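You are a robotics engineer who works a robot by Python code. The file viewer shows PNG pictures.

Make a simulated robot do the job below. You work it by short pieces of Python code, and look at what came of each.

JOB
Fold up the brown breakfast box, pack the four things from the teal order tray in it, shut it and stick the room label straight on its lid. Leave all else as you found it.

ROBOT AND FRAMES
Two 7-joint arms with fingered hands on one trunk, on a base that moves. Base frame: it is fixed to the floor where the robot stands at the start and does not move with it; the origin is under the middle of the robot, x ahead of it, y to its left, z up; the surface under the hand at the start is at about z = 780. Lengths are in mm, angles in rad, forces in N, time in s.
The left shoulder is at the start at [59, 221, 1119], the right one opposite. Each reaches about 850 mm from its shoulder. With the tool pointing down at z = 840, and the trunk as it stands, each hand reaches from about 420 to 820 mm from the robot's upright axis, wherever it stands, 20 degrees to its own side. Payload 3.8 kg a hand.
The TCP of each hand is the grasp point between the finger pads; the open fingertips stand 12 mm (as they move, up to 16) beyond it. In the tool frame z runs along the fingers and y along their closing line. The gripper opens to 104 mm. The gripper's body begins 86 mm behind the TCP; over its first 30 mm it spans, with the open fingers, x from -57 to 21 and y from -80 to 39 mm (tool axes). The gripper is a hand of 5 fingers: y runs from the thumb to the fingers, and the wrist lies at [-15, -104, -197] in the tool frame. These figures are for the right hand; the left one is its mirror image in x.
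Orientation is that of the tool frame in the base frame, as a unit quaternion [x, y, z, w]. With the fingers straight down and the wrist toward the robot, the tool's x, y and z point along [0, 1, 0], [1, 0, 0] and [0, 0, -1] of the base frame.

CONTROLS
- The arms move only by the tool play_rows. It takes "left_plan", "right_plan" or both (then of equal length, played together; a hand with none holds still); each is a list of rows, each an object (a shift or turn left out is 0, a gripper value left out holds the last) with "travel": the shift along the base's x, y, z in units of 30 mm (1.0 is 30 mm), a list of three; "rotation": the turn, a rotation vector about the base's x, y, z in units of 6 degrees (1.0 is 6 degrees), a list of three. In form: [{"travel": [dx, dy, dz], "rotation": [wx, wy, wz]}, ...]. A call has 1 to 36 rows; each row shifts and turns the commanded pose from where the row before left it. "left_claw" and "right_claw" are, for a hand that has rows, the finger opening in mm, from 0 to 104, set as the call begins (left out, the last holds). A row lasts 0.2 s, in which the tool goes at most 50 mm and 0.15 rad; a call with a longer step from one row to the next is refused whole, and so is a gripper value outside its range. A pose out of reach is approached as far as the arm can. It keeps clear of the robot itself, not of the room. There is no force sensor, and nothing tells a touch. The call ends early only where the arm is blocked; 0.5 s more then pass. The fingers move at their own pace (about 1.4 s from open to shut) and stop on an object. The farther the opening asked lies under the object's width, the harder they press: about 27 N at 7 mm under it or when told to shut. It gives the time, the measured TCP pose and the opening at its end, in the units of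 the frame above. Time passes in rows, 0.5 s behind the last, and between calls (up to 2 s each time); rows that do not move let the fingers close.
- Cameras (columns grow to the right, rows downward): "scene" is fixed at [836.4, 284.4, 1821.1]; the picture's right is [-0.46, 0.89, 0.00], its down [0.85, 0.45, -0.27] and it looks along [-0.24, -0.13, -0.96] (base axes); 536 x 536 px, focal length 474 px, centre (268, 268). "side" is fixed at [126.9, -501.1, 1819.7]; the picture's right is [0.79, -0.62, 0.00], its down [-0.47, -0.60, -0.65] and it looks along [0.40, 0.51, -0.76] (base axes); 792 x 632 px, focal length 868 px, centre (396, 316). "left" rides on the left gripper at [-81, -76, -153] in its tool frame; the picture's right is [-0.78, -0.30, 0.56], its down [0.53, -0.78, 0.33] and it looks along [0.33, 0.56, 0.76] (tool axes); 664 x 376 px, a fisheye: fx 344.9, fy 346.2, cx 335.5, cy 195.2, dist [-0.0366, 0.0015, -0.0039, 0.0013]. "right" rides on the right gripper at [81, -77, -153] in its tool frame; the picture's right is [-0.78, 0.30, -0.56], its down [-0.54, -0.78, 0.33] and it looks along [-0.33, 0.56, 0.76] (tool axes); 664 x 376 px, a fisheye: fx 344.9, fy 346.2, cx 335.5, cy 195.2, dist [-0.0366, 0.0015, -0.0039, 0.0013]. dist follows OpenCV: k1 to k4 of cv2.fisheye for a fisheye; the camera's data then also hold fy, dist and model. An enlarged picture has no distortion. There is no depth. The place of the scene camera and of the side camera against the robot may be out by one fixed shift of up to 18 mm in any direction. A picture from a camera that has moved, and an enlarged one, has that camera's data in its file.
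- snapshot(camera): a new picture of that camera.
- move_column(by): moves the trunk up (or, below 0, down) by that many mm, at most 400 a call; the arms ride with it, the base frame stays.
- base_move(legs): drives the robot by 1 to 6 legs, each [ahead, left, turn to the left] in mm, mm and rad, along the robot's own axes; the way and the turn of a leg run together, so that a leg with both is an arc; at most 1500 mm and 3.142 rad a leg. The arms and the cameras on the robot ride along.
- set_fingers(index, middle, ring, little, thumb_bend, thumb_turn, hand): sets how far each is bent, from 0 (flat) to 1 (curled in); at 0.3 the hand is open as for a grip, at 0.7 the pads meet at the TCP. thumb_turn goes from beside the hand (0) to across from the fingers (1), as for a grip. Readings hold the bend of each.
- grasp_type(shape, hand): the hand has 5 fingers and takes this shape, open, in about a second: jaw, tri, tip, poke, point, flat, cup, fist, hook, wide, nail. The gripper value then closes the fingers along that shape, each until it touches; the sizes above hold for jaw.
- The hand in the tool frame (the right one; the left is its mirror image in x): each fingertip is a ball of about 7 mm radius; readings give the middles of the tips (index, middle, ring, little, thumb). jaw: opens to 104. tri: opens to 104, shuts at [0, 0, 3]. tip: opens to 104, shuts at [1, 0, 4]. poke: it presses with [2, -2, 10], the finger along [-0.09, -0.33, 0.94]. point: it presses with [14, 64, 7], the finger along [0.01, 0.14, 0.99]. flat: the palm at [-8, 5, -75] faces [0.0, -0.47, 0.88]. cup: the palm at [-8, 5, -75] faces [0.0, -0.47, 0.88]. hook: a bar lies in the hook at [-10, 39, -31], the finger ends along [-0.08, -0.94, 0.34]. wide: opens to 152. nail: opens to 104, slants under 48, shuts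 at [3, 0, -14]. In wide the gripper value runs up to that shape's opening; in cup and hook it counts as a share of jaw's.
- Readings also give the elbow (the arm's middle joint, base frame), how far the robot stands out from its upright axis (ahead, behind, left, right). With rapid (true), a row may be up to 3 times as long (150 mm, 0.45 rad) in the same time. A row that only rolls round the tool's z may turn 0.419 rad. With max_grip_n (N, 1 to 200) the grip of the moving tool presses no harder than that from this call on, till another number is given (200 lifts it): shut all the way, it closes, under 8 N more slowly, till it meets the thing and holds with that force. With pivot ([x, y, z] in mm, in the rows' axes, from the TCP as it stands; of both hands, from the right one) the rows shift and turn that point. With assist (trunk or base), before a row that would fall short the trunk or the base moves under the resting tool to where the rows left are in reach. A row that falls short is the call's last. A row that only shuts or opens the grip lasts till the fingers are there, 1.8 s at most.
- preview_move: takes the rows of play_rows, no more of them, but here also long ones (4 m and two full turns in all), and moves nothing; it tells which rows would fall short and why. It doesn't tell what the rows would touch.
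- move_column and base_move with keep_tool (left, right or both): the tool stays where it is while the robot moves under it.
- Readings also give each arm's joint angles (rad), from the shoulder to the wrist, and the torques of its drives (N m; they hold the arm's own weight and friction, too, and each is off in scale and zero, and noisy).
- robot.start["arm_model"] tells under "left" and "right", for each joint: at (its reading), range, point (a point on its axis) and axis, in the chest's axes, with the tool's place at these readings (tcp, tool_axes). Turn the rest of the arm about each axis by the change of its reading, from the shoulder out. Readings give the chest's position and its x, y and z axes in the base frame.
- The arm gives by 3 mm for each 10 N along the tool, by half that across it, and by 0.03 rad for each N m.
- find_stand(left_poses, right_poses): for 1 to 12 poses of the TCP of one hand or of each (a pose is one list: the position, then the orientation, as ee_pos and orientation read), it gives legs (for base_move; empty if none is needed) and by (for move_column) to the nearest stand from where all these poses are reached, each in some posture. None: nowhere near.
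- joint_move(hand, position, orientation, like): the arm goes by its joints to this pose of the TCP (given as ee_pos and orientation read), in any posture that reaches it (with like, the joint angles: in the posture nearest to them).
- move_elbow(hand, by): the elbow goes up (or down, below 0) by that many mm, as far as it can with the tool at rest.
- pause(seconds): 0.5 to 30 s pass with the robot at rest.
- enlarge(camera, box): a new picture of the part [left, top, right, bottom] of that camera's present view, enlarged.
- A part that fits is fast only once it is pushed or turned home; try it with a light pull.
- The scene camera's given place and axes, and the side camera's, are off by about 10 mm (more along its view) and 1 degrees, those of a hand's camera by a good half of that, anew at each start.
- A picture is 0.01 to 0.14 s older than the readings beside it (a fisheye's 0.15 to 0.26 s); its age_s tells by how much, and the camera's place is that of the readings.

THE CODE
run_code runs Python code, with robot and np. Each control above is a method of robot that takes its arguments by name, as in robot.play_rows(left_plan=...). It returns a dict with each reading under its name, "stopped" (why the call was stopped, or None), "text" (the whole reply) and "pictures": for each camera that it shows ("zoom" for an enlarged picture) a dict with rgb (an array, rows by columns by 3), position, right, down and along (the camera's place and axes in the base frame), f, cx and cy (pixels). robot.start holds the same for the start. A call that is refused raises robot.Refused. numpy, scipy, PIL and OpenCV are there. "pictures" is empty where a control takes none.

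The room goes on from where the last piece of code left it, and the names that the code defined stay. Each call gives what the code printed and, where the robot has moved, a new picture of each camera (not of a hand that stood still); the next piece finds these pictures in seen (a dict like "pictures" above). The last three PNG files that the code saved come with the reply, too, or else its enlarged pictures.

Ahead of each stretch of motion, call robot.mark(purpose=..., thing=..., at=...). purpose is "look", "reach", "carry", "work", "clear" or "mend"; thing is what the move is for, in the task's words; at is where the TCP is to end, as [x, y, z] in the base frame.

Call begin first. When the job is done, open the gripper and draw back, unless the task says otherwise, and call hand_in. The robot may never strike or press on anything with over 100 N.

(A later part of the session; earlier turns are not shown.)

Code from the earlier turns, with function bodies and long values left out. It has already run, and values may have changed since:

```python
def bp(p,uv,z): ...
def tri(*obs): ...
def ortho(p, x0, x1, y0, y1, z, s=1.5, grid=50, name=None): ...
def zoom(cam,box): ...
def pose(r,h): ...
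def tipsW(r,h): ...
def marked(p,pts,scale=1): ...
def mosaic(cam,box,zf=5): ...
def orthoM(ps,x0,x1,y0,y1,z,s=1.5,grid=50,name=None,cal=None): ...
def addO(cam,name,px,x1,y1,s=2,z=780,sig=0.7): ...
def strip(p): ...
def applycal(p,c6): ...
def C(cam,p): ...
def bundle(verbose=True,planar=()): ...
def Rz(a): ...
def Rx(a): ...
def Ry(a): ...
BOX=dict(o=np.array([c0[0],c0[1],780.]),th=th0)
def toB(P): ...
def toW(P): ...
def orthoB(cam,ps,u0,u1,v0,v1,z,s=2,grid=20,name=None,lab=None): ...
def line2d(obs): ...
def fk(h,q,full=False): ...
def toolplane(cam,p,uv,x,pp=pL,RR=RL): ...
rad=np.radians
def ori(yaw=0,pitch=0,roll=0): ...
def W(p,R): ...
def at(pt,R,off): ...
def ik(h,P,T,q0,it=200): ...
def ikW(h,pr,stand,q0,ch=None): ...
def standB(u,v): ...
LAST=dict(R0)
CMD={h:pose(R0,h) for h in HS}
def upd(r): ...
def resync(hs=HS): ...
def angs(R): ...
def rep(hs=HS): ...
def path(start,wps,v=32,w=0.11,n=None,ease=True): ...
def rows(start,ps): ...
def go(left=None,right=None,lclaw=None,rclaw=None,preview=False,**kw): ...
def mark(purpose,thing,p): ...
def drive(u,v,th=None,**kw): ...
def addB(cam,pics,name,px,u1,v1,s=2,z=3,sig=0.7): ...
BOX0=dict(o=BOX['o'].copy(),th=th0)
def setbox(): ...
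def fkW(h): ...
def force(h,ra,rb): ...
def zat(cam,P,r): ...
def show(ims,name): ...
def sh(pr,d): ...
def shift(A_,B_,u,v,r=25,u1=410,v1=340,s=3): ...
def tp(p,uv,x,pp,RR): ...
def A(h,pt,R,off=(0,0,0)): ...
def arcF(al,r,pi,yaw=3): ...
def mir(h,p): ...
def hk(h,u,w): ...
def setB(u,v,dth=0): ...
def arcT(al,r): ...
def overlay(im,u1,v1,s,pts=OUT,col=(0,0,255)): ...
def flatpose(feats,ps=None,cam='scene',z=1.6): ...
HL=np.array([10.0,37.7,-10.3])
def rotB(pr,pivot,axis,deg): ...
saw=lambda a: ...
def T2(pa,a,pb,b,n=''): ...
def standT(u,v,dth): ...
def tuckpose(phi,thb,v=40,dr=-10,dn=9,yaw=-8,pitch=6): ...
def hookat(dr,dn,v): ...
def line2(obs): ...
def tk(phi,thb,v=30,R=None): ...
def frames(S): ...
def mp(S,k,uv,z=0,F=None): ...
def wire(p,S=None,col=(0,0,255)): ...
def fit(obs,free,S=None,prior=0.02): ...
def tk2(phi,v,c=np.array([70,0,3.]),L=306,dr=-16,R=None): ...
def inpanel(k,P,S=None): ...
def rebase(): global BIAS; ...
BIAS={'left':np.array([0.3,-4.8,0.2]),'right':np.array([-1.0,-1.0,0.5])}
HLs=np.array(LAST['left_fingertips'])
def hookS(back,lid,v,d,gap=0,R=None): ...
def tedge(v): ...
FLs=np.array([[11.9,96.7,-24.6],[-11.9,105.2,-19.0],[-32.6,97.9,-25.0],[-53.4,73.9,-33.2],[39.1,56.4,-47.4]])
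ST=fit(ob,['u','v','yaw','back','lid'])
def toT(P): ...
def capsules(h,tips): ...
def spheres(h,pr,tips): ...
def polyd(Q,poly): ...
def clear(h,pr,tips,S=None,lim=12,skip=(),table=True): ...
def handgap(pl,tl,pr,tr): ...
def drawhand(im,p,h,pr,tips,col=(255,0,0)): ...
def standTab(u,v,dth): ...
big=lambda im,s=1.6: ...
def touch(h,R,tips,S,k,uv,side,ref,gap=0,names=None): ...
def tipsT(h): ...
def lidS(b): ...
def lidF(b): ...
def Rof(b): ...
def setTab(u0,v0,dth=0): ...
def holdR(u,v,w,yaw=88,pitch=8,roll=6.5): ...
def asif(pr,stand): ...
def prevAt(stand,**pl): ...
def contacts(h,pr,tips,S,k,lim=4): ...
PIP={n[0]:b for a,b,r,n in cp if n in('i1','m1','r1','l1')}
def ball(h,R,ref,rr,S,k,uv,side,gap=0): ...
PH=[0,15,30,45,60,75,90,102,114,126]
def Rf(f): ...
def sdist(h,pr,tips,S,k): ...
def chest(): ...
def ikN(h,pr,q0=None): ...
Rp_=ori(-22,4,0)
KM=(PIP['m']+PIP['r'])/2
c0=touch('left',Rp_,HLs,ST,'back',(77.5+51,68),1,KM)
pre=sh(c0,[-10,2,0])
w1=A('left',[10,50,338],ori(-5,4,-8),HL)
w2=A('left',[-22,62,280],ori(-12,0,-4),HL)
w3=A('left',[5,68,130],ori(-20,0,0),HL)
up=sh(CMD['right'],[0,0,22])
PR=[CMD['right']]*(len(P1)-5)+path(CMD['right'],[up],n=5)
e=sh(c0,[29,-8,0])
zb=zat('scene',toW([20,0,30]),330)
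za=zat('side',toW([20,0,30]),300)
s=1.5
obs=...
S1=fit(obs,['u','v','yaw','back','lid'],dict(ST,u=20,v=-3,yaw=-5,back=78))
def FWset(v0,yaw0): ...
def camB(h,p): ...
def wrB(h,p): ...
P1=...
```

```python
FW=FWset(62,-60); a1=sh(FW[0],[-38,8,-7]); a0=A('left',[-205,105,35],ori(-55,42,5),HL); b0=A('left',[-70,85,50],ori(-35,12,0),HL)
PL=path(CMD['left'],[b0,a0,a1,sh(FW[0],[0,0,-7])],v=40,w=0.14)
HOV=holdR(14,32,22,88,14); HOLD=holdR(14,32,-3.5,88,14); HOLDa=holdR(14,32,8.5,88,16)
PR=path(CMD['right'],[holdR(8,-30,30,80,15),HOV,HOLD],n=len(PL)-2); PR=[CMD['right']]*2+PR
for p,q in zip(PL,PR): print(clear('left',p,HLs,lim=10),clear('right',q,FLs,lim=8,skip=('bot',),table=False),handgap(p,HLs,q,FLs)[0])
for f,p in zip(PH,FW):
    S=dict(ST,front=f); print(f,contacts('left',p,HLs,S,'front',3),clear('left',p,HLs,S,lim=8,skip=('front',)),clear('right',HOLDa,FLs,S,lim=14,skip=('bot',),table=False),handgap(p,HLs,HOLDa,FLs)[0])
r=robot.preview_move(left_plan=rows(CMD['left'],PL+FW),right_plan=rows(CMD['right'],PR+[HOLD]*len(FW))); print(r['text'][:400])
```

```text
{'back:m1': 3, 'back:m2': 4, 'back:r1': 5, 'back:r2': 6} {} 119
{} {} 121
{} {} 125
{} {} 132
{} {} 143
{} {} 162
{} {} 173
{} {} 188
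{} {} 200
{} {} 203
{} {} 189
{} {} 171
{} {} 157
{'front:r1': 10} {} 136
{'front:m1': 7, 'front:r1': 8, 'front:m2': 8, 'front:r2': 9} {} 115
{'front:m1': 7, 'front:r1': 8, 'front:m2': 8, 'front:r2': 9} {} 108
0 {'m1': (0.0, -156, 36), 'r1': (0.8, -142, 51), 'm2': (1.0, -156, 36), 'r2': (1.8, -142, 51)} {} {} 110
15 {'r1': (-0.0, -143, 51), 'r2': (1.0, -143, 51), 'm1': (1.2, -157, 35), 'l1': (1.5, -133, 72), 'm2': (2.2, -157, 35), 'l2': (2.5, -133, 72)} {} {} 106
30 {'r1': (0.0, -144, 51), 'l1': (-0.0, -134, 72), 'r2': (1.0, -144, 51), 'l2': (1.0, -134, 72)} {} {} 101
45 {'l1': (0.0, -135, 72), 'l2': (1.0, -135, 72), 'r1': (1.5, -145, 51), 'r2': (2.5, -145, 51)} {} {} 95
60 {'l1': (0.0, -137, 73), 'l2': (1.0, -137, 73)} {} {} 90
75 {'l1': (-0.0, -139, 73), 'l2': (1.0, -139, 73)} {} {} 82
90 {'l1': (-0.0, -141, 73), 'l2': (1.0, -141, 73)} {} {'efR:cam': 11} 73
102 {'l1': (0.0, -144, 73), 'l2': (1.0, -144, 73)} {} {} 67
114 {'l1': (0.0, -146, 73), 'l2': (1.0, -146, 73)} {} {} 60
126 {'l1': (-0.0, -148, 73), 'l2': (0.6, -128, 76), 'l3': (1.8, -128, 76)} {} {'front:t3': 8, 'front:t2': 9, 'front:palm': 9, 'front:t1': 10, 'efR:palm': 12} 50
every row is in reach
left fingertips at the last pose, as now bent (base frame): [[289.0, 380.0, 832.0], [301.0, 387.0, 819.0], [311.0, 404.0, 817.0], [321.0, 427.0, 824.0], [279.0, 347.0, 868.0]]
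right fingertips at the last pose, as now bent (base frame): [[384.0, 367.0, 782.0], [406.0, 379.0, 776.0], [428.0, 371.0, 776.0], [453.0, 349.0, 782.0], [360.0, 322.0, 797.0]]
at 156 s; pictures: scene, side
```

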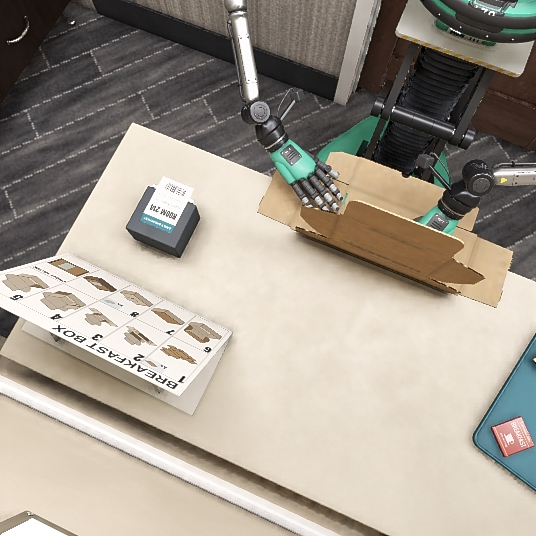

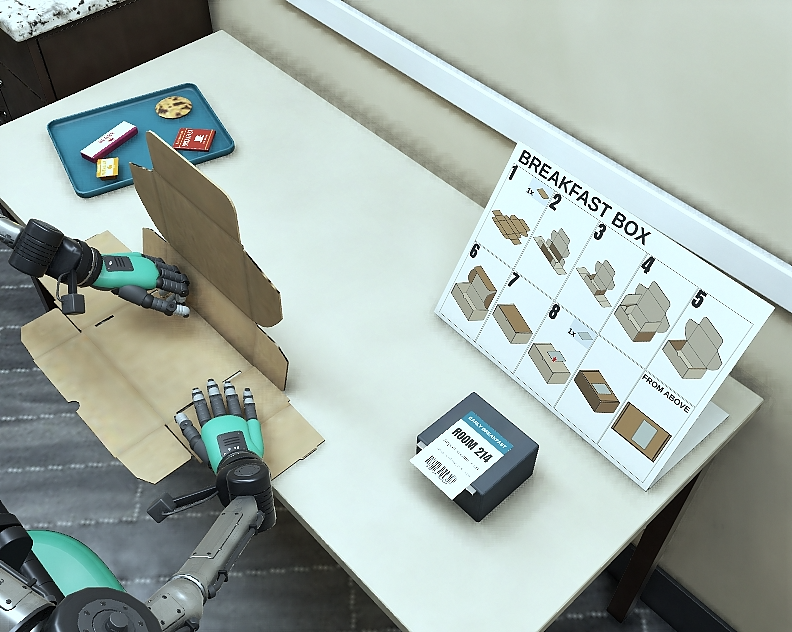

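```python
FW=FWset(57,-60); a1=sh(FW[0],[-38,8,-7])
PL=path(CMD['left'],[b0,a0,a1,sh(FW[0],[0,0,-7])],v=40,w=0.14)
PR=[CMD['right']]*2+path(CMD['right'],[holdR(8,-30,30,80,15),HOV,HOLD],n=len(PL)-2)
mark('reach','front wall of the breakfast box',FW[0][0]); r=go(left=PL,right=PR)
rep()
if not r['stopped']:
    mark('work','front wall of the breakfast box',FW[-1][0]); r=go(left=path(CMD['left'],FW[:5],v=14,w=0.1)); rep()
zb=zat('scene',toW([0,0,30]),330); za=zat('side',toW([0,0,30]),300)
S1=dict(ST,front=60); show([za,wire(za,S1)],'a.png'); show([big(zb['rgb'],1.5),big(wire(zb,S1),1.5)],'b.png')
```

```text
left tcp [-146.8   31.   -92.4] ypr [-59.9  61.8  14.1] err [-0.7  1.2  0.4] [0.2 0.  0.2] w 39.9 hook q [ 0.53  0.72 -1.76  1.32 -2.4  -1.11  2.78]
   tips [[-160.6, 22.4, -58.7], [-142.7, 24.5, -53.5], [-130.3, 39.7, -52.7], [-122.9, 64.1, -49.7], [-207.9, 11.6, -44.0]]
right tcp [ -3.6 -63.5 -42.6] ypr [88.1 15.7  5.9] err [2.6 1.4 3.2] [ 1.7 -0.5 -0.1] w 0.0 flat q [ 1.    0.7  -1.47  1.34  2.19 -0.79 -1.42]
   tips [[-7.4, 22.8, 10.5], [15.1, 34.5, 9.2], [37.3, 25.5, 7.9], [58.9, -1.6, 8.1], [-35.8, -21.4, 21.6]]
left tcp [-165.7   35.7  -13.9] ypr [-58.1  41.5  -8. ] err [-2.3 -1.  -0.8] [-0.1 -0.1  0.2] w 39.8 hook q [ 0.63  1.11 -1.71  2.01 -2.04 -0.5   2.81]
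   tips [[-161.1, 23.1, 21.1], [-143.0, 26.0, 17.1], [-130.5, 41.7, 15.3], [-124.4, 66.9, 16.1], [-194.9, 7.6, 55.5]]
right tcp [ -2.  -60.6 -37.6] ypr [88.  16.9  5.6] err [4.2 4.2 8.2] [ 3.  -0.7 -0.3] w 0.0 flat q [ 0.99  0.7  -1.45  1.35  2.21 -0.79 -1.44]
   tips [[-5.0, 26.0, 18.6], [17.7, 35.9, 13.0], [40.2, 23.9, 10.9], [60.4, -1.7, 10.3], [-34.3, -19.8, 27.4]]
at 163 s; pictures: scene, right, left, side, a.png, b.png
```

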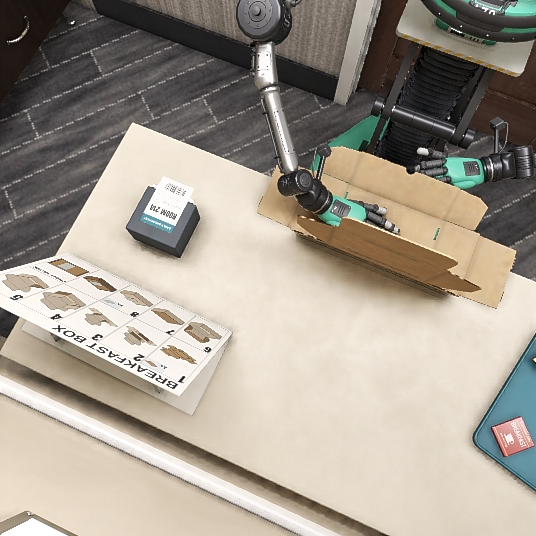

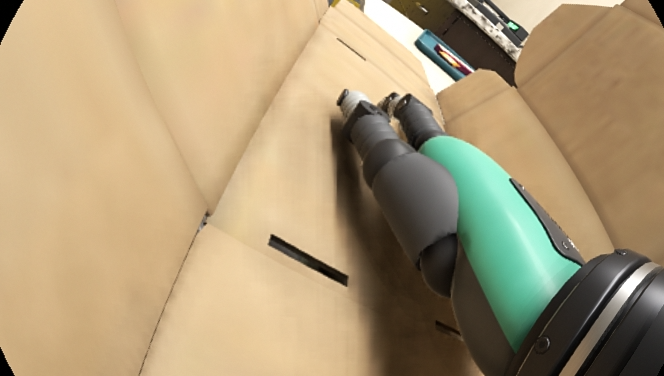

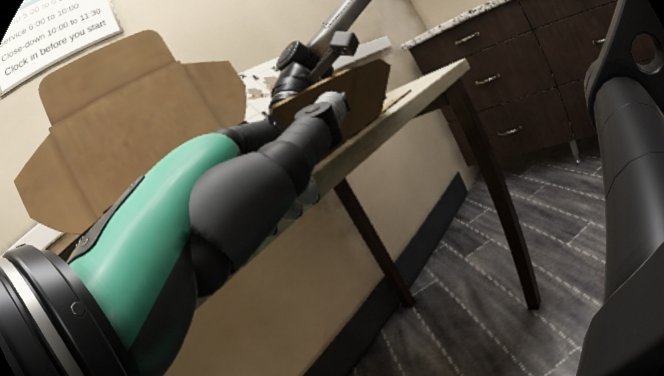

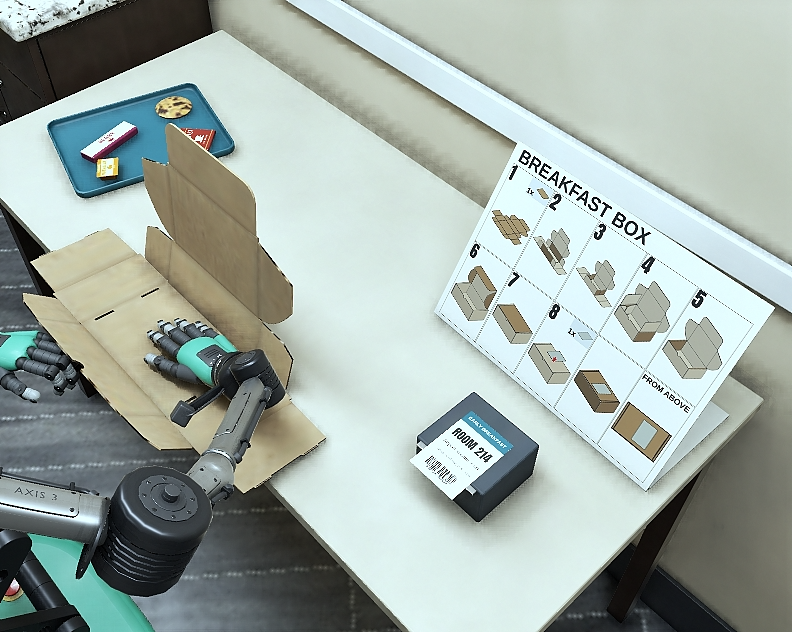

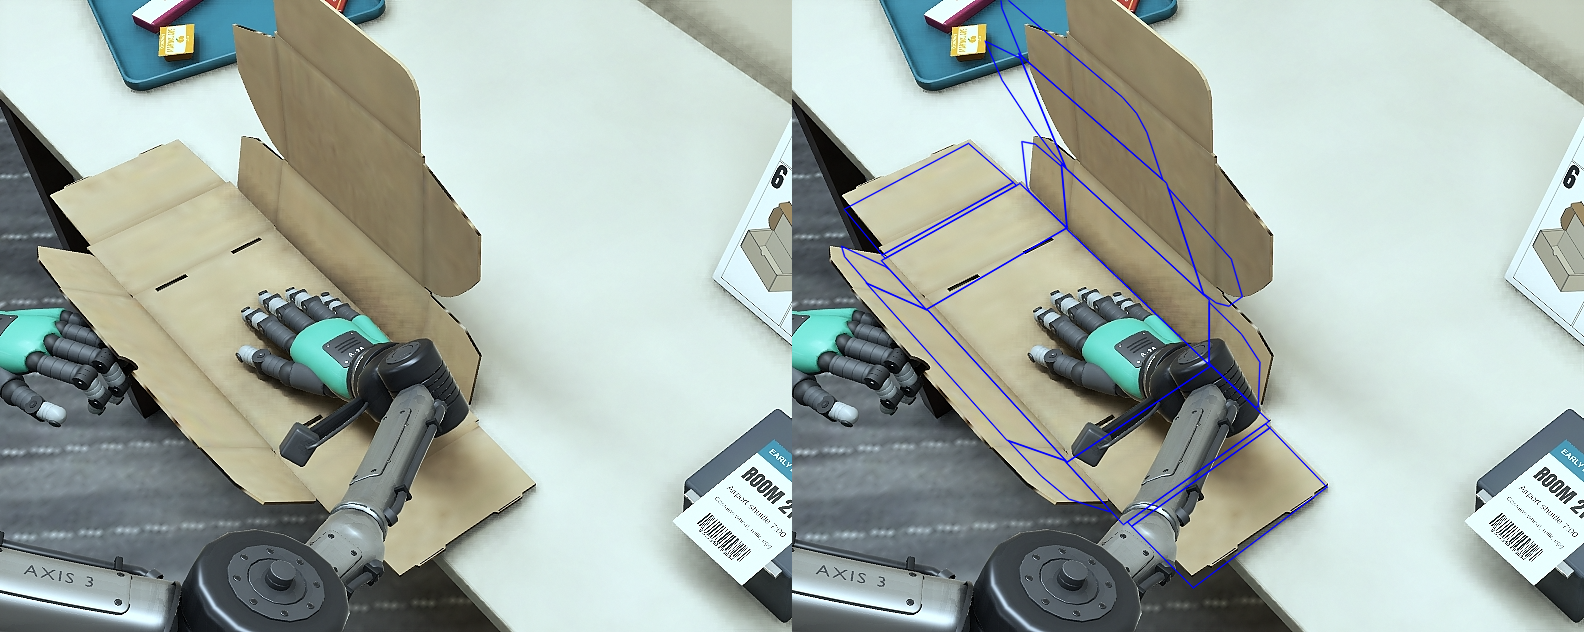

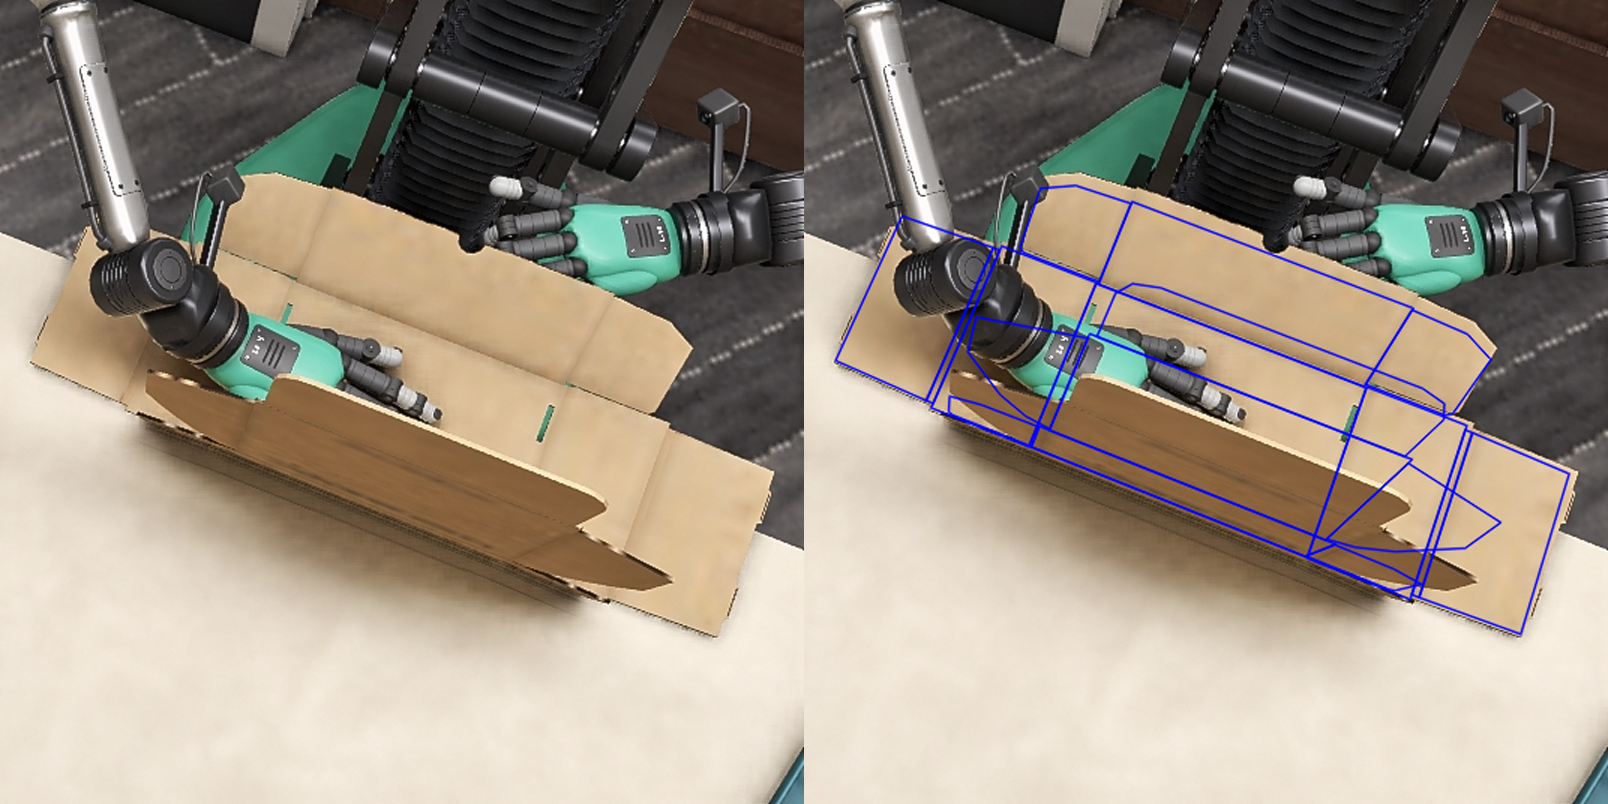

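```python
s=1.5
obs=[(zb,(30/s,362/s),'inR',(71,-290.7)),(zb,(717/s,636/s),'inL',(71,290.7)),(zb,(774/s,471/s),'inL',(-71,290.7)),(zb,(692/s,348/s),'efL',(-142,188)),(zb,(672/s,579/s),'dustL',(278,182)),(zb,(147/s,369/s),'dustR',(278,-182)),(zb,(611/s,292/s),'front',(-159.8,116)),(zb,(333/s,187/s),'front',(-159.8,-116)),
(za,(535,485),'inR',(71,-290.7)),(za,(179,140),'inL',(71,290.7)),(za,(50,198),'inL',(-71,290.7)),(za,(402,575),'inR',(-71,-290.7)),(za,(39,246),'efL',(-142,188)),(za,(266,503),'efR',(-142,-188)),(za,(234,25),'dustL',(278,182)),(za,(481,233),'dustR',(278,-182)),(za,(243,137),'ebL',(142,188)),(za,(481,355),'ebR',(142,-188))]
S1=fit(obs,['u','v','w','pitch','roll','yaw','back','lid','front'],dict(ST,front=45,pitch=-5,w=6,back=76))
print(contacts('left',pose(LAST,'left'),tipsT('left'),S1,'front',8),contacts('right',pose(LAST,'right'),tipsT('right'),S1,'bot',5),clear('right',pose(LAST,'right'),tipsT('right'),S1,skip=('bot',),table=False))
```

```text
{'u': 2.8, 'v': -0.2, 'w': 7.4, 'pitch': -4.9, 'roll': 0.1, 'yaw': -0.1, 'back': 76.1, 'lid': 13.3, 'front': 42.0} err [0.5 0.9 1.5 1.  2.1 1.3 2.5 0.4 1.3 1.  0.8 1.9 0.3 0.9 1.5 2.3 1.3 0.2]
{'l1': (0.1, -131, 67), 'r1': (0.3, -140, 45), 'l2': (1.1, -131, 67), 'r2': (1.3, -140, 45), 'm1': (6.3, -152, 28), 'm2': (7.3, -152, 28)} {'r3': (-2.2, 37, 24), 'm3': (-2.1, 14, 36), 'l3': (-1.0, 57, -1), 't2': (-0.3, -36, -41), 't1': (0.5, -28, -69), 'i3': (1.5, -8, 26), 't3': (2.2, -36, -41), 'r2': (3.0, 36, 9), 'm2': (3.3, 13, 19), 'l2': (4.1, 55, -15)} {}
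at 163 s; pictures: none, as the robot has not moved
```

```python
ST.update(back=76.3,lid=13.3)
def FWp(f,pt,du=2.8,v0=55,yaw0=-60,r=66):
    R=ori(np.interp(f,[0,45,90,126],[yaw0,yaw0,yaw0+5,yaw0+10]),np.interp(f,[0,45,90,126],[62,50,24,-4]),np.interp(f,[0,45,90,126],[14,-4,-16,-22]))
    S=dict(ST,front=f,pitch=pt,w=77.5*np.sin(rad(-pt)),u=du)
    return touch('left',R,HLs,S,'front',(-77.5-r,v0),-1,(PIP['r']+PIP['l'])/2,gap=-1.5,names=('m1','r1','l1','r2','l2','r3','l3'))
F2=[FWp(62,-4.5,r=64),FWp(75,-3.5),FWp(88,-2),FWp(100,-1,r=68)]
print([toB(p[0]).round(0) for p in [CMD['left']]+F2])
HOLD=sh(HOLD,[0,0,-5]); PL=path(CMD['left'],F2,v=12,w=0.1)
mark('work','front wall of the breakfast box',F2[-1][0]); r=go(left=PL,right=path(CMD['right'],[HOLD],n=3)); rep()
zb=zat('scene',toW([0,0,30]),330); za=zat('side',toW([0,0,30]),300)
S1=dict(ST,front=100,u=2.8); show([za,wire(za,S1)],'a.png'); show([big(zb['rgb'],1.5),big(wire(zb,S1),1.5)],'b.png')
```

```text
[array([-163.,   37.,  -13.]), array([-155.,   35.,    5.]), array([-151.,   40.,   14.]), array([-145.,   44.,   20.]), array([-138.,   50.,   27.])]
left tcp [-142.1   47.4   28.2] ypr [-54.2  16.6 -17.5] err [-4.1 -2.8  1.6] [-0.2 -0.4 -0.5] w 39.9 hook q [ 1.5   1.1  -2.27  2.24 -0.44 -0.17  1.83]
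   tips [[-126.4, 26.2, 54.8], [-110.7, 30.5, 45.4], [-100.1, 46.6, 41.9], [-89.6, 69.4, 47.6], [-146.8, 1.7, 94.2]]
right tcp [ -2.  -61.1 -40.4] ypr [87.9 17.   5.5] err [ 4.2  3.7 10.4] [ 3.1 -0.8 -0.5] w 0.0 flat q [ 1.    0.7  -1.48  1.34  2.24 -0.78 -1.47]
   tips [[-4.9, 23.8, 11.9], [17.2, 34.7, 7.5], [39.1, 24.2, 8.4], [59.8, -1.8, 9.7], [-34.4, -20.3, 24.6]]
at 165 s; pictures: scene, right, left, side, a.png, b.png
```

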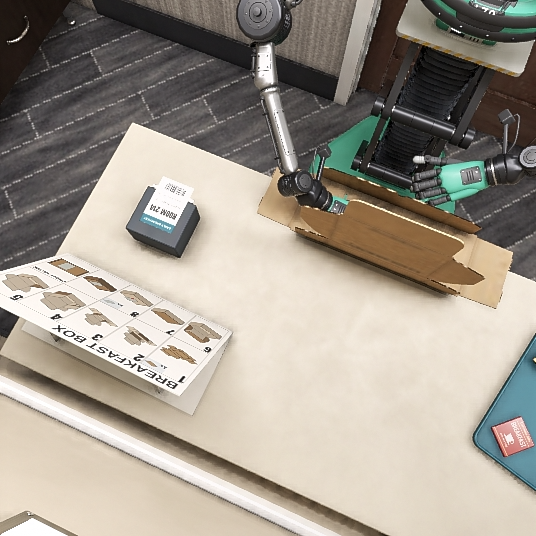

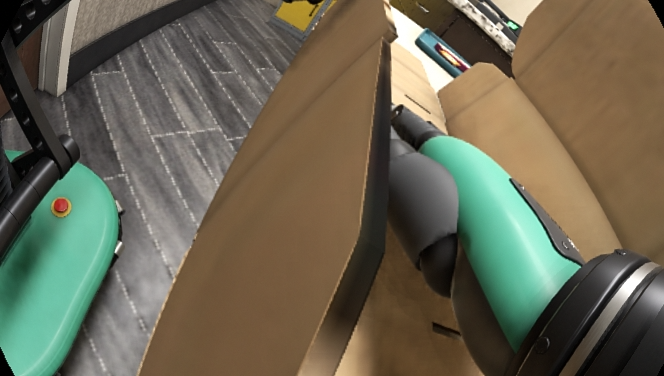

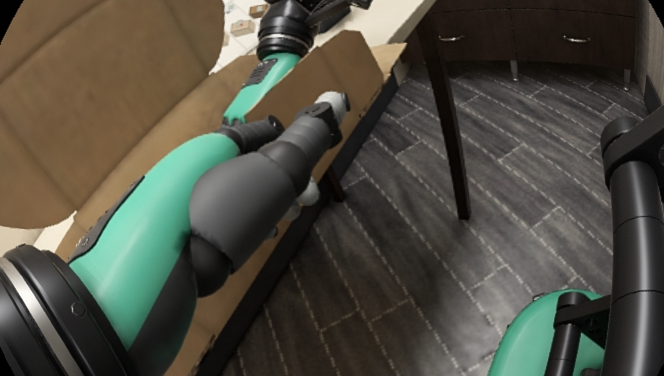

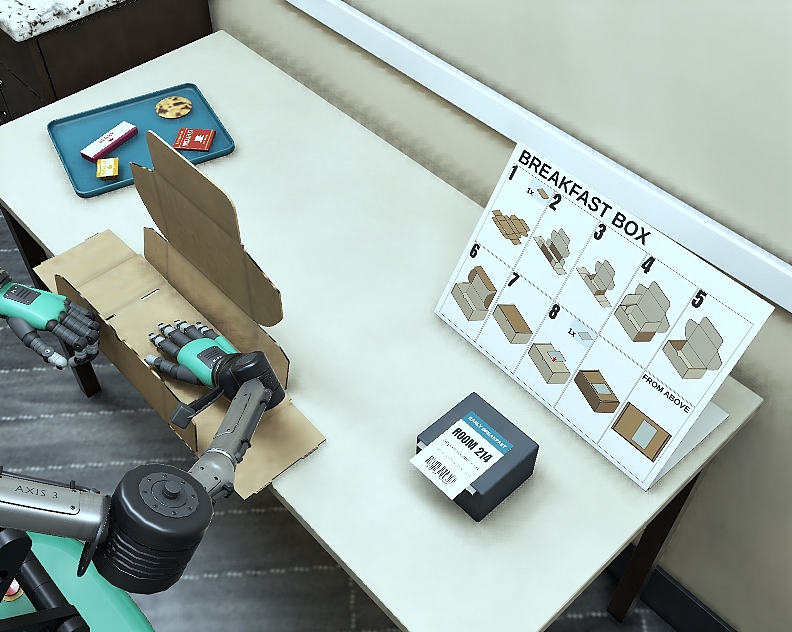

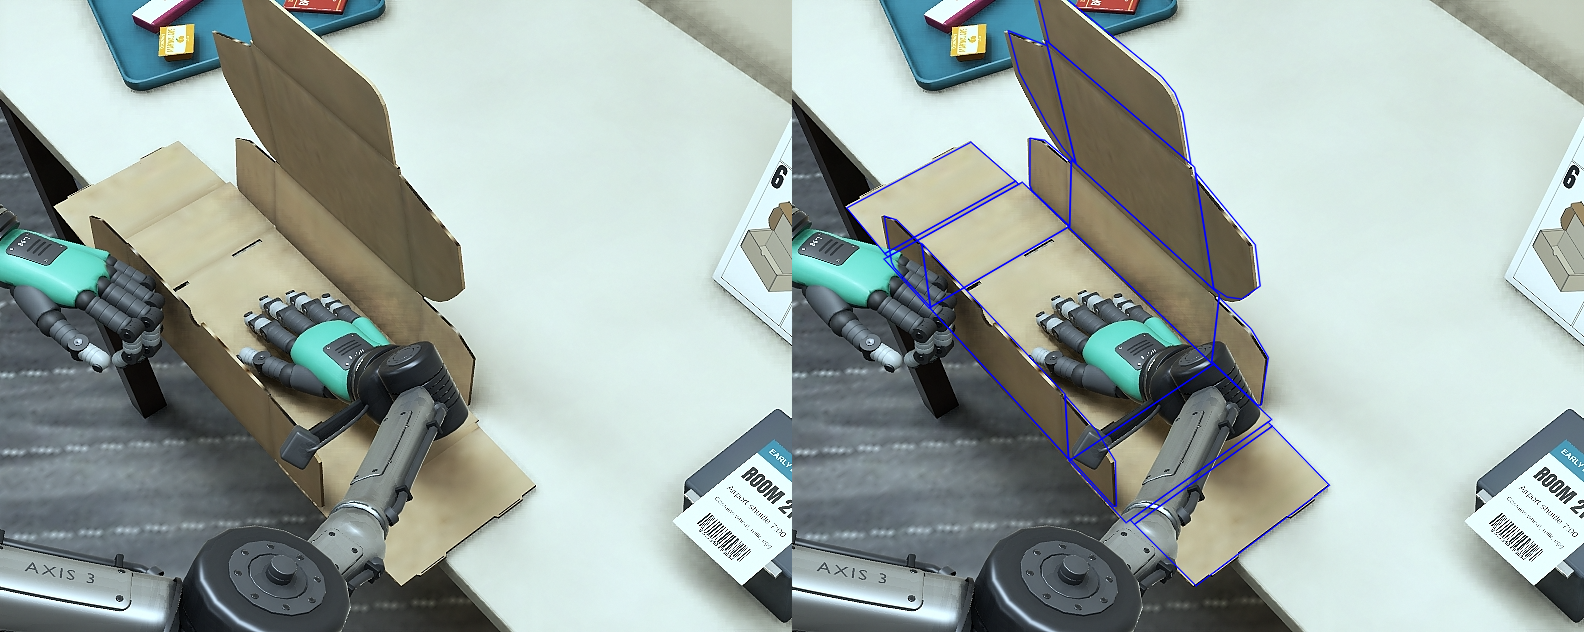

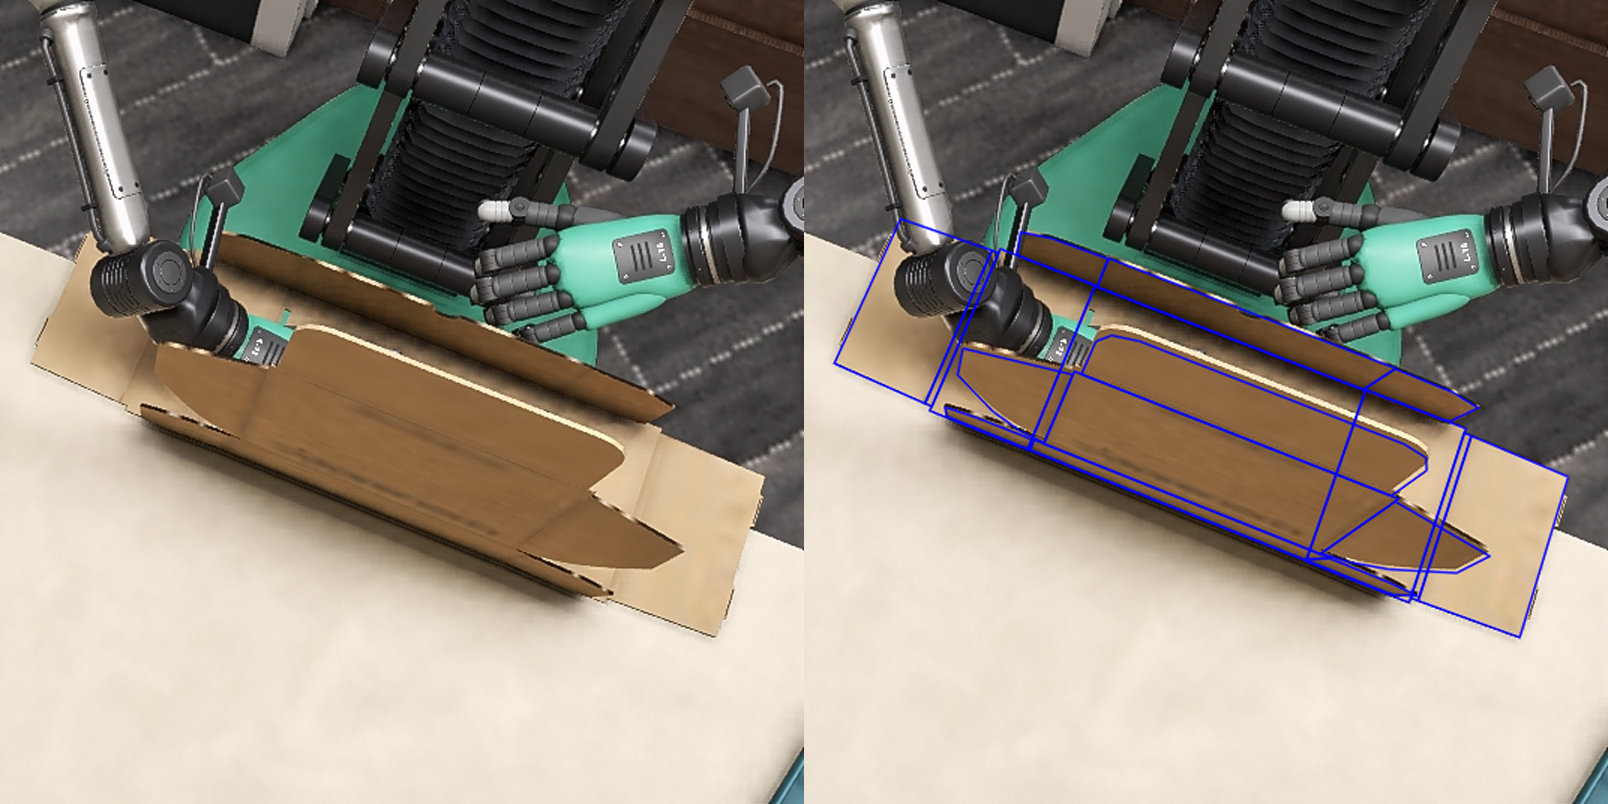

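```python
F3=[FWp(110,0,du=2.3,r=69),FWp(119,0,du=2.3,r=69),FWp(128,0,du=2.3,r=70)]
mark('work','front wall of the breakfast box',F3[-1][0]); r=go(left=path(CMD['left'],F3,v=12,w=0.1)); rep(['left'])
zc=zat('side',toW([0,0,30]),300); zd=zat('scene',toW([0,0,30]),330)
out=sh(FWp(95,0,du=2.3),[-32,40,12]); mark('clear','front wall of the breakfast box',out[0])
r=go(left=path(CMD['left'],[F3[0],sh(FWp(95,0,du=2.3),[-4,6,4]),out],v=26,w=0.12))
zb=zat('scene',toW([0,0,30]),330); za=zat('side',toW([0,0,30]),300)
S1=dict(ST,front=87,u=2.3); show([za,wire(za,S1)],'a.png'); show([big(zb['rgb'],1.5),big(wire(zb,S1),1.5)],'b.png'); show([wire(zc,dict(S1,front=127)),wire(zd,dict(S1,front=127))],'c.png')
```

```text
left tcp [-117.5   62.9   37.7] ypr [-50.4  -3.4 -21.5] err [-2.3  0.7  2. ] [-0.1 -0.7 -0.2] w 39.9 hook q [ 1.98  0.77 -2.57  2.12  1.61 -0.12  0.31]
   tips [[-97.4, 36.0, 54.4], [-84.3, 41.8, 42.3], [-73.6, 58.1, 39.6], [-60.2, 78.9, 47.1], [-109.3, 3.9, 91.7]]
at 170 s; pictures: scene, left, side, a.png, b.png, c.png
```

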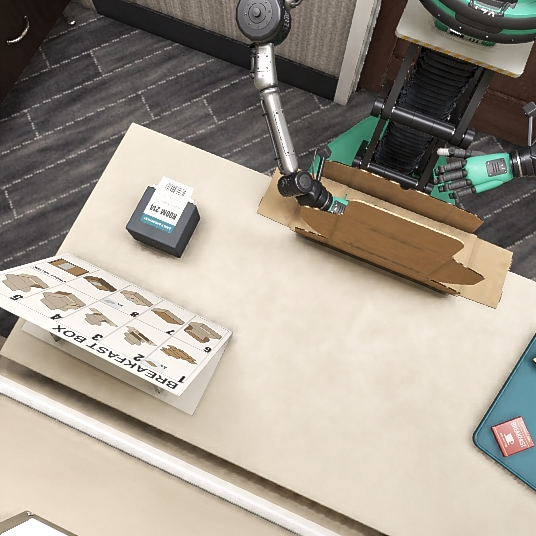

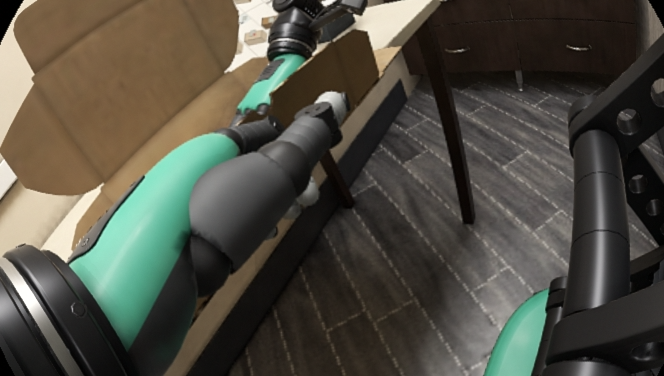

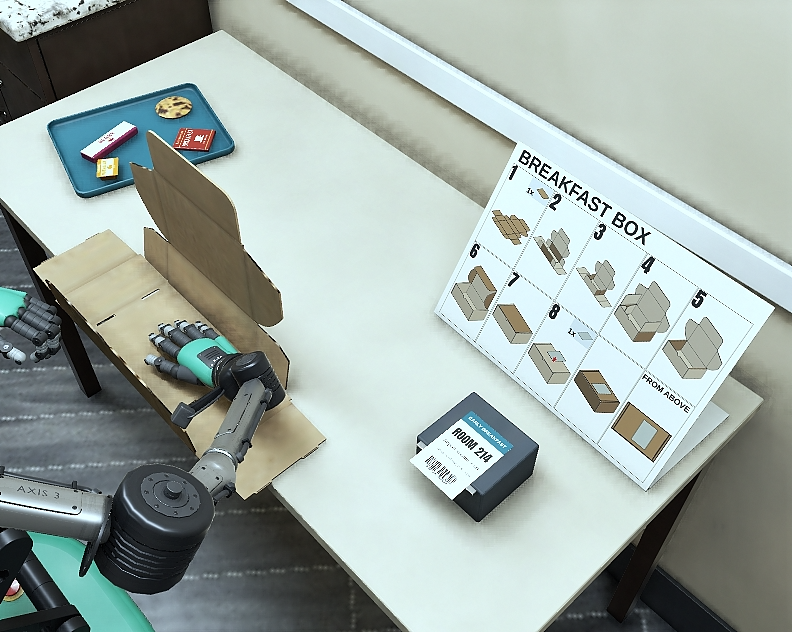

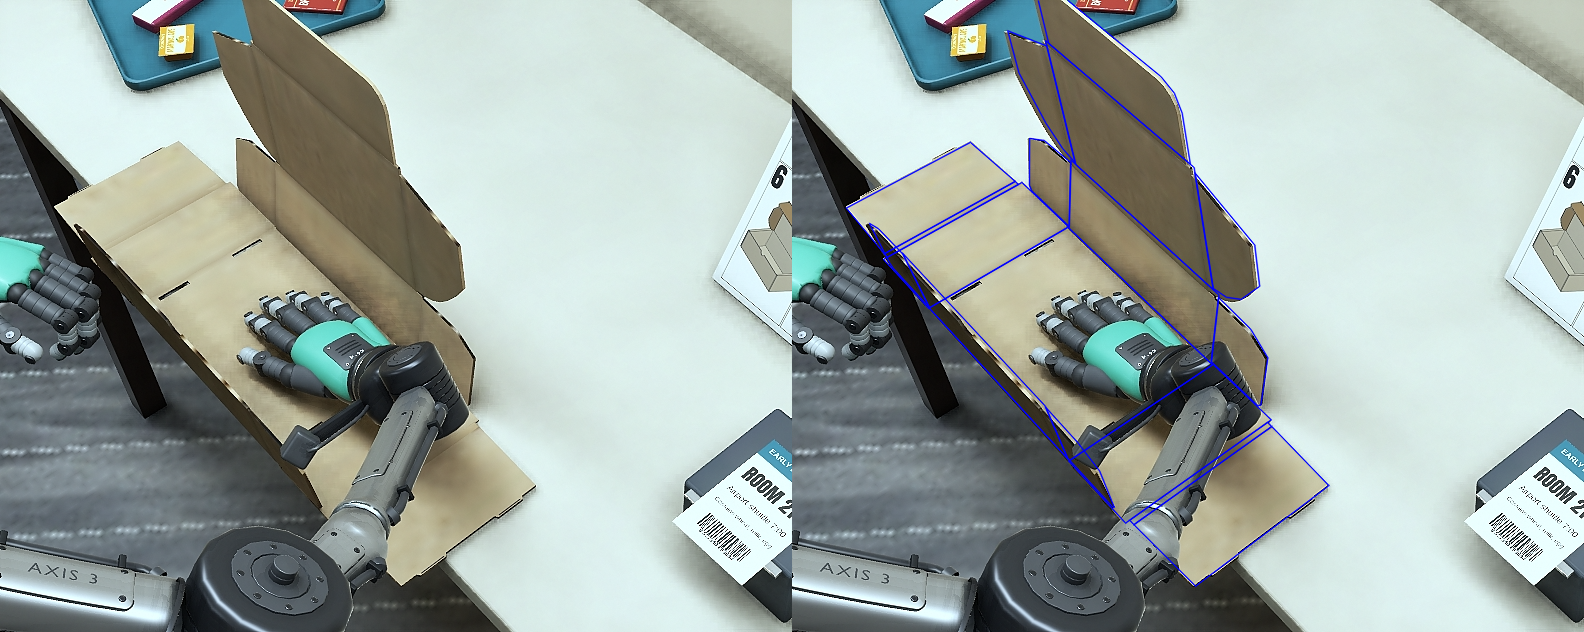

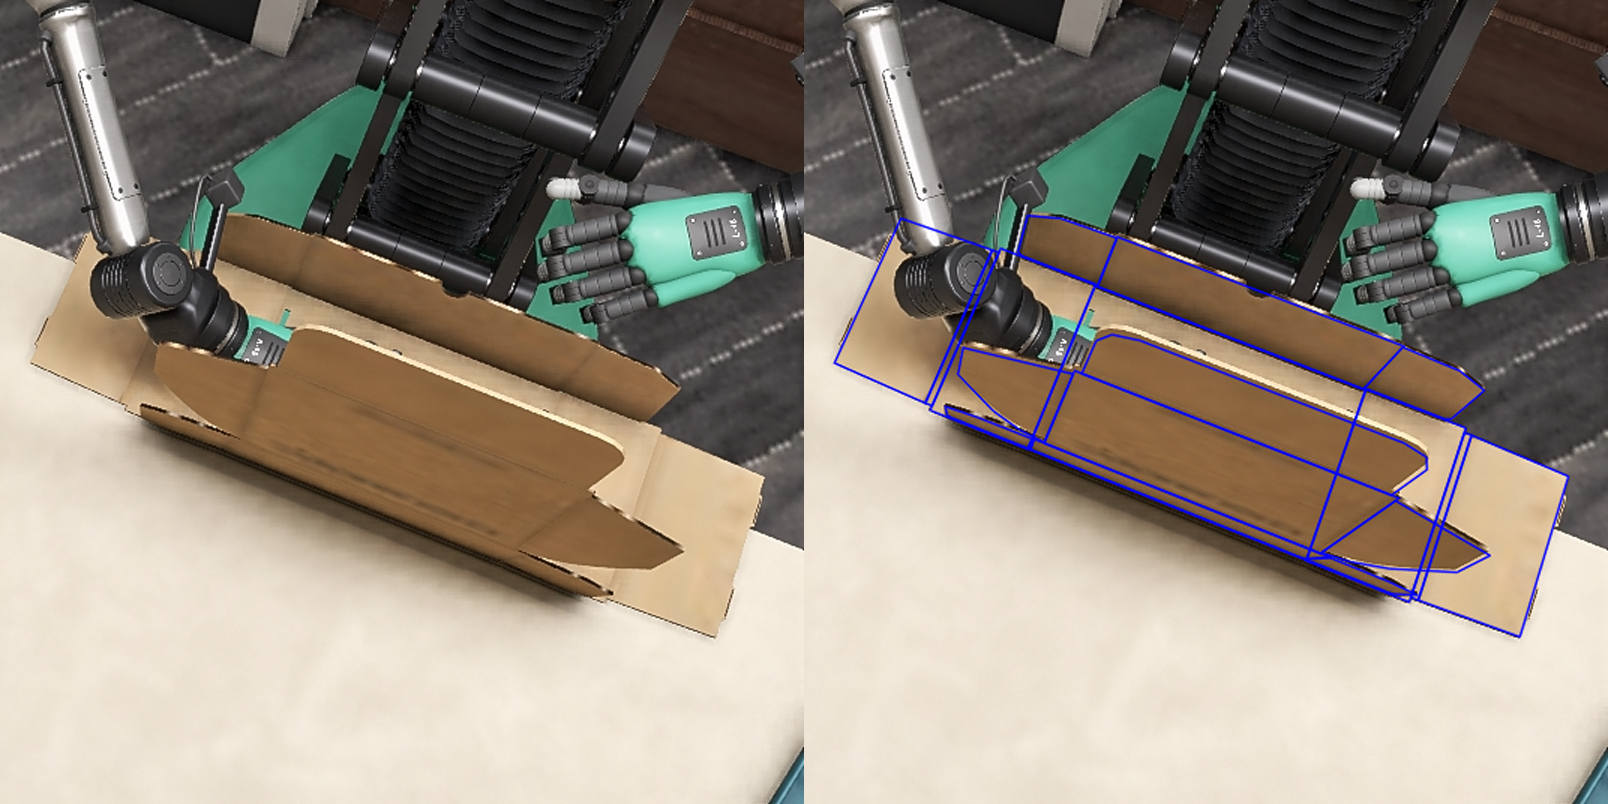

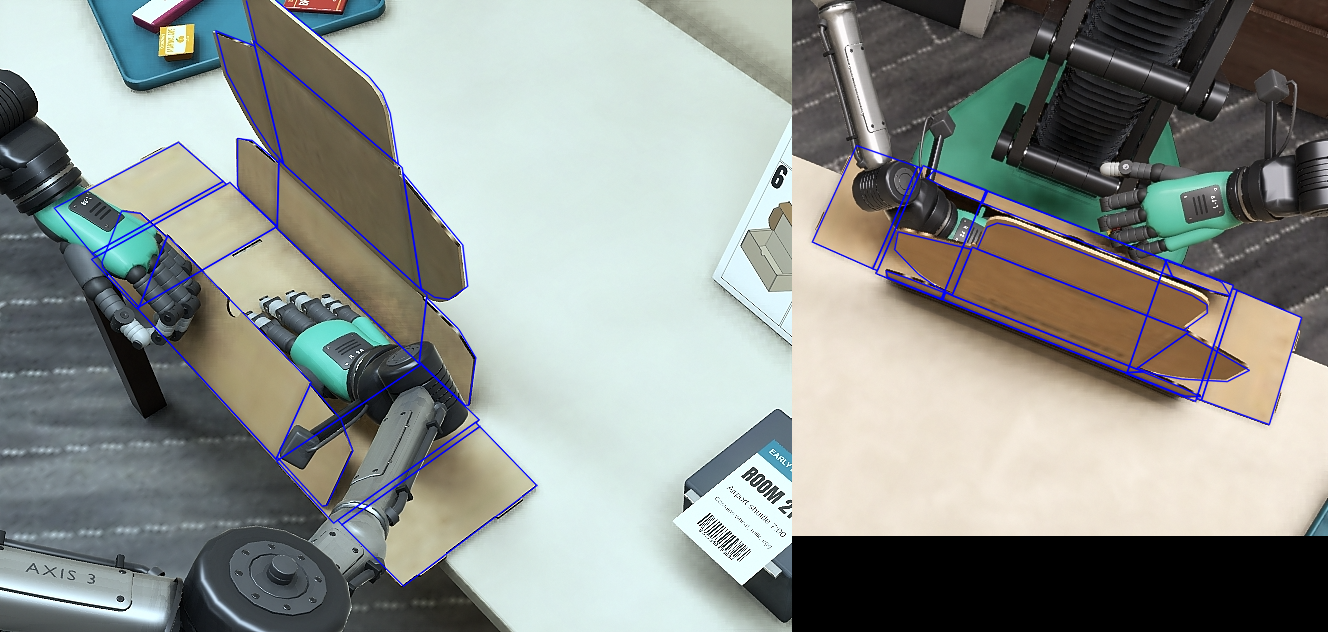

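```python
s=1.5
obs=[(zb,(30/s,362/s),'inR',(71,-290.7)),(zb,(716/s,637/s),'inL',(71,290.7)),(zb,(764/s,477/s),'inL',(-71,290.7)),(zb,(681/s,388/s),'efL',(-142,188)),(zb,(684/s,550/s),'dustL',(278,182)),(zb,(157/s,343/s),'dustR',(278,-182)),(zb,(598/s,345/s),'front',(-159.8,116)),(zb,(226/s,216/s),'efR',(-142,-188)),(zb,(141/s,405/s),'ebR',(142,-188)),(zb,(612/s,593/s),'ebL',(142,188)),
(za,(536,485),'inR',(71,-290.7)),(za,(179,142),'inL',(71,290.7)),(za,(54,207),'inL',(-71,290.7)),(za,(402,585),'inR',(-71,-290.7)),(za,(75,226),'efL',(-142,188)),(za,(215,31),'dustL',(278,182)),(za,(461,246),'dustR',(278,-182)),(za,(236,138),'ebL',(142,188)),(za,(475,358),'ebR',(142,-188))]
ST.update(fit(obs,['u','v','yaw','back','lid','front'],dict(ST,front=86)))
mark('reach','left front ear of the breakfast box',toW([-110,120,10]))
r=upd(robot.grasp_type(shape='point',hand='left')); print(LAST['left_fingertips'],LAST['left_bend']); rep()
```

```text
{'u': 2.5, 'v': -0.1, 'yaw': -0.1, 'back': 77.2, 'lid': 12.8, 'front': 85.8} err [0.3 0.9 0.8 0.9 1.9 1.7 1.3 2.8 0.5 0.6 0.5 0.6 0.5 1.  2.6 1.  0.5 0.7 0.4]
[[-13.8, 65.3, -1.4], [8.8, -7.9, -52.6], [25.0, -10.0, -60.2], [37.6, -10.4, -61.3], [-26.6, 37.9, -25.2]] [0.27, 0.96, 0.98, 0.96, 0.0, 0.31]
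left tcp [-177.7   89.2   30. ] ypr [-54.3  20.1 -16.8] err [-2.3  1.6 -0.8] [ 0.  -0.1  0.1] w 0.1 point q [ 0.8   1.4  -1.63  2.32  0.22 -0.04  0.89]
   tips [[-147.3, 36.1, 56.8], [-174.9, 122.7, 72.1], [-163.5, 136.6, 73.6], [-153.9, 144.4, 70.8], [-174.1, 58.7, 72.8]]
right tcp [ -1.3 -61.7 -41.4] ypr [88.  17.2  5.4] err [4.8 3.2 9.4] [ 3.2 -0.9 -0.4] w 0.0 flat q [ 1.01  0.7  -1.49  1.35  2.25 -0.78 -1.47]
   tips [[-4.5, 23.1, 11.1], [18.2, 32.5, 7.2], [39.9, 23.3, 7.3], [61.6, -2.3, 9.5], [-33.9, -21.0, 23.6]]
at 172 s; pictures: scene, left, side
```

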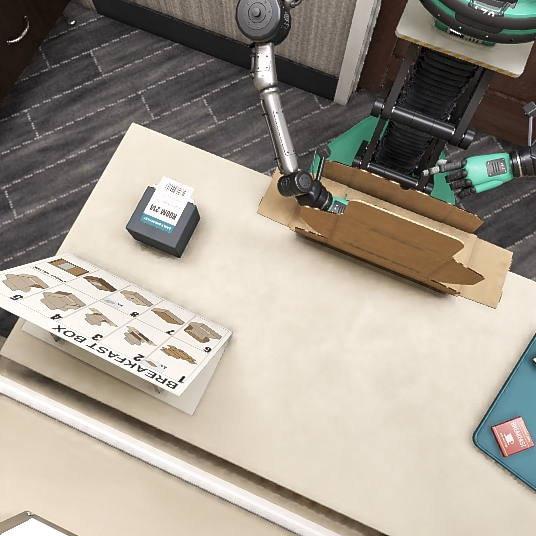

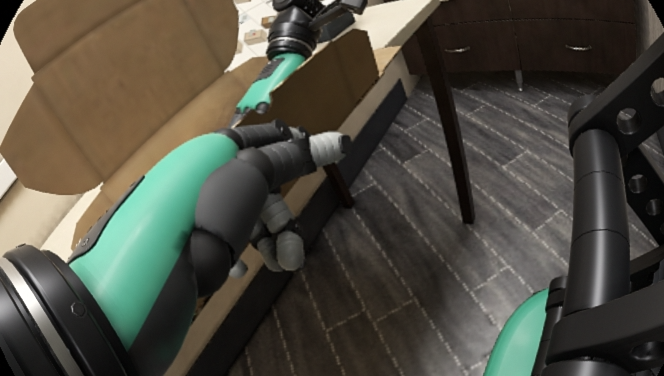

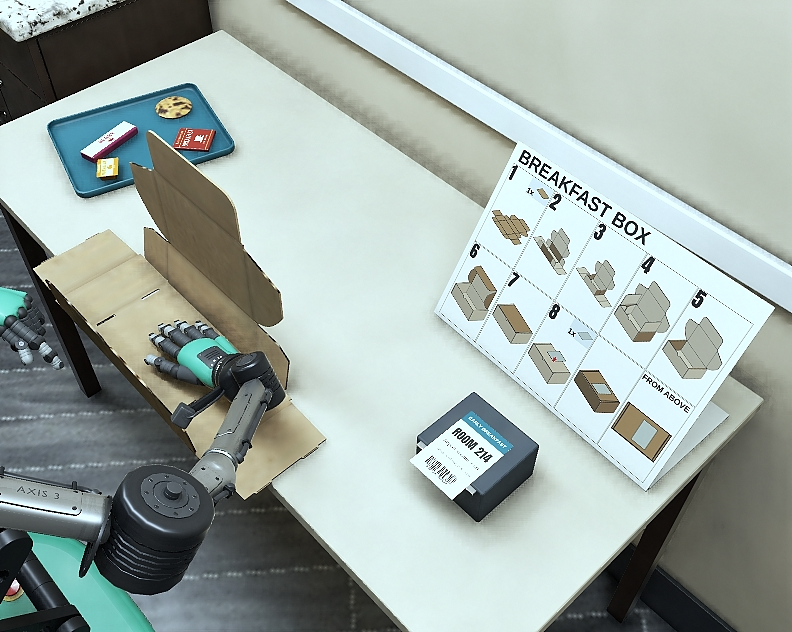

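```python
rebase()
PLs=tipsT('left'); PLs[0]=[-13.5,62.1,0.7]; PLs[4]=[-17,31,-27]; IL=PLs[0].copy()
def earP(h,k,a,hh,r,R,S=None,gap=-1.5):
    sg=1 if k[-1]=='L' else -1; fu=-1 if k[1]=='f' else 1
    return ball(h,R,IL*[sg,1,1],7.3,dict(S or ST,**{k:a}),k,(fu*(77.5+hh),sg*(116+r)),-1,gap)
AS=[0,18,36,54,72,88,102,114,125,134]; HH=[30,30,29,27,25,22,19,16,13,10]
def Re(a): return ori(np.interp(a,[0,60,134],[-50,-66,-84]),np.interp(a,[0,134],[22,18]),np.interp(a,[0,60,134],[-8,0,4]))
EF=[earP('left','efL',a,hh,58,Re(a)) for a,hh in zip(AS,HH)]
pre=earP('left','efL',0,32,58,Re(0),gap=12)
PA=path(CMD['left'],[A('left',[-125,130,42],ori(-52,21,-12),IL),pre])
print([clear('left',p,PLs,lim=12) for p in PA])
RP=pose(LAST,'right')
for a,p in zip(AS,EF): print(a,clear('left',p,PLs,dict(ST,efL=a),lim=9),handgap(p,PLs,RP,tipsT('right'))[0])
_=go(left=PA+path(pre,EF,v=16),preview=True)
```

```text
[{}, {}, {}, {}, {}, {}, {}]
0 {'efL:i3': -1, 'efL:i2': 0, 'efL:i1': 6} 156
18 {'efL:i3': -1, 'efL:i2': 1} 148
36 {'efL:i3': -2, 'efL:i2': 3} 136
54 {'efL:i3': -1, 'efL:i2': 4} 120
72 {'efL:i3': -1, 'efL:i2': 4} 103
88 {'efL:i3': -1, 'efL:i2': 4} 86
102 {'efL:i3': -1, 'efL:i2': 3} 72
114 {'efL:i3': -2, 'efL:i2': 3} 62
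125 {'efL:i3': -1, 'efL:i2': 2, 'bot:i3': 9} 53
134 {'efL:i3': -1, 'efL:i2': 2, 'bot:i3': 5, 'table:i3': 8} 47
every row is in reach
left fingertips at the last pose, as now bent (base frame): [[357.0, 422.0, 795.0], [363.0, 510.0, 823.0], [377.0, 517.0, 831.0], [389.0, 519.0, 833.0], [339.0, 452.0, 809.0]]
at 172 s; pictures: scene, side
```

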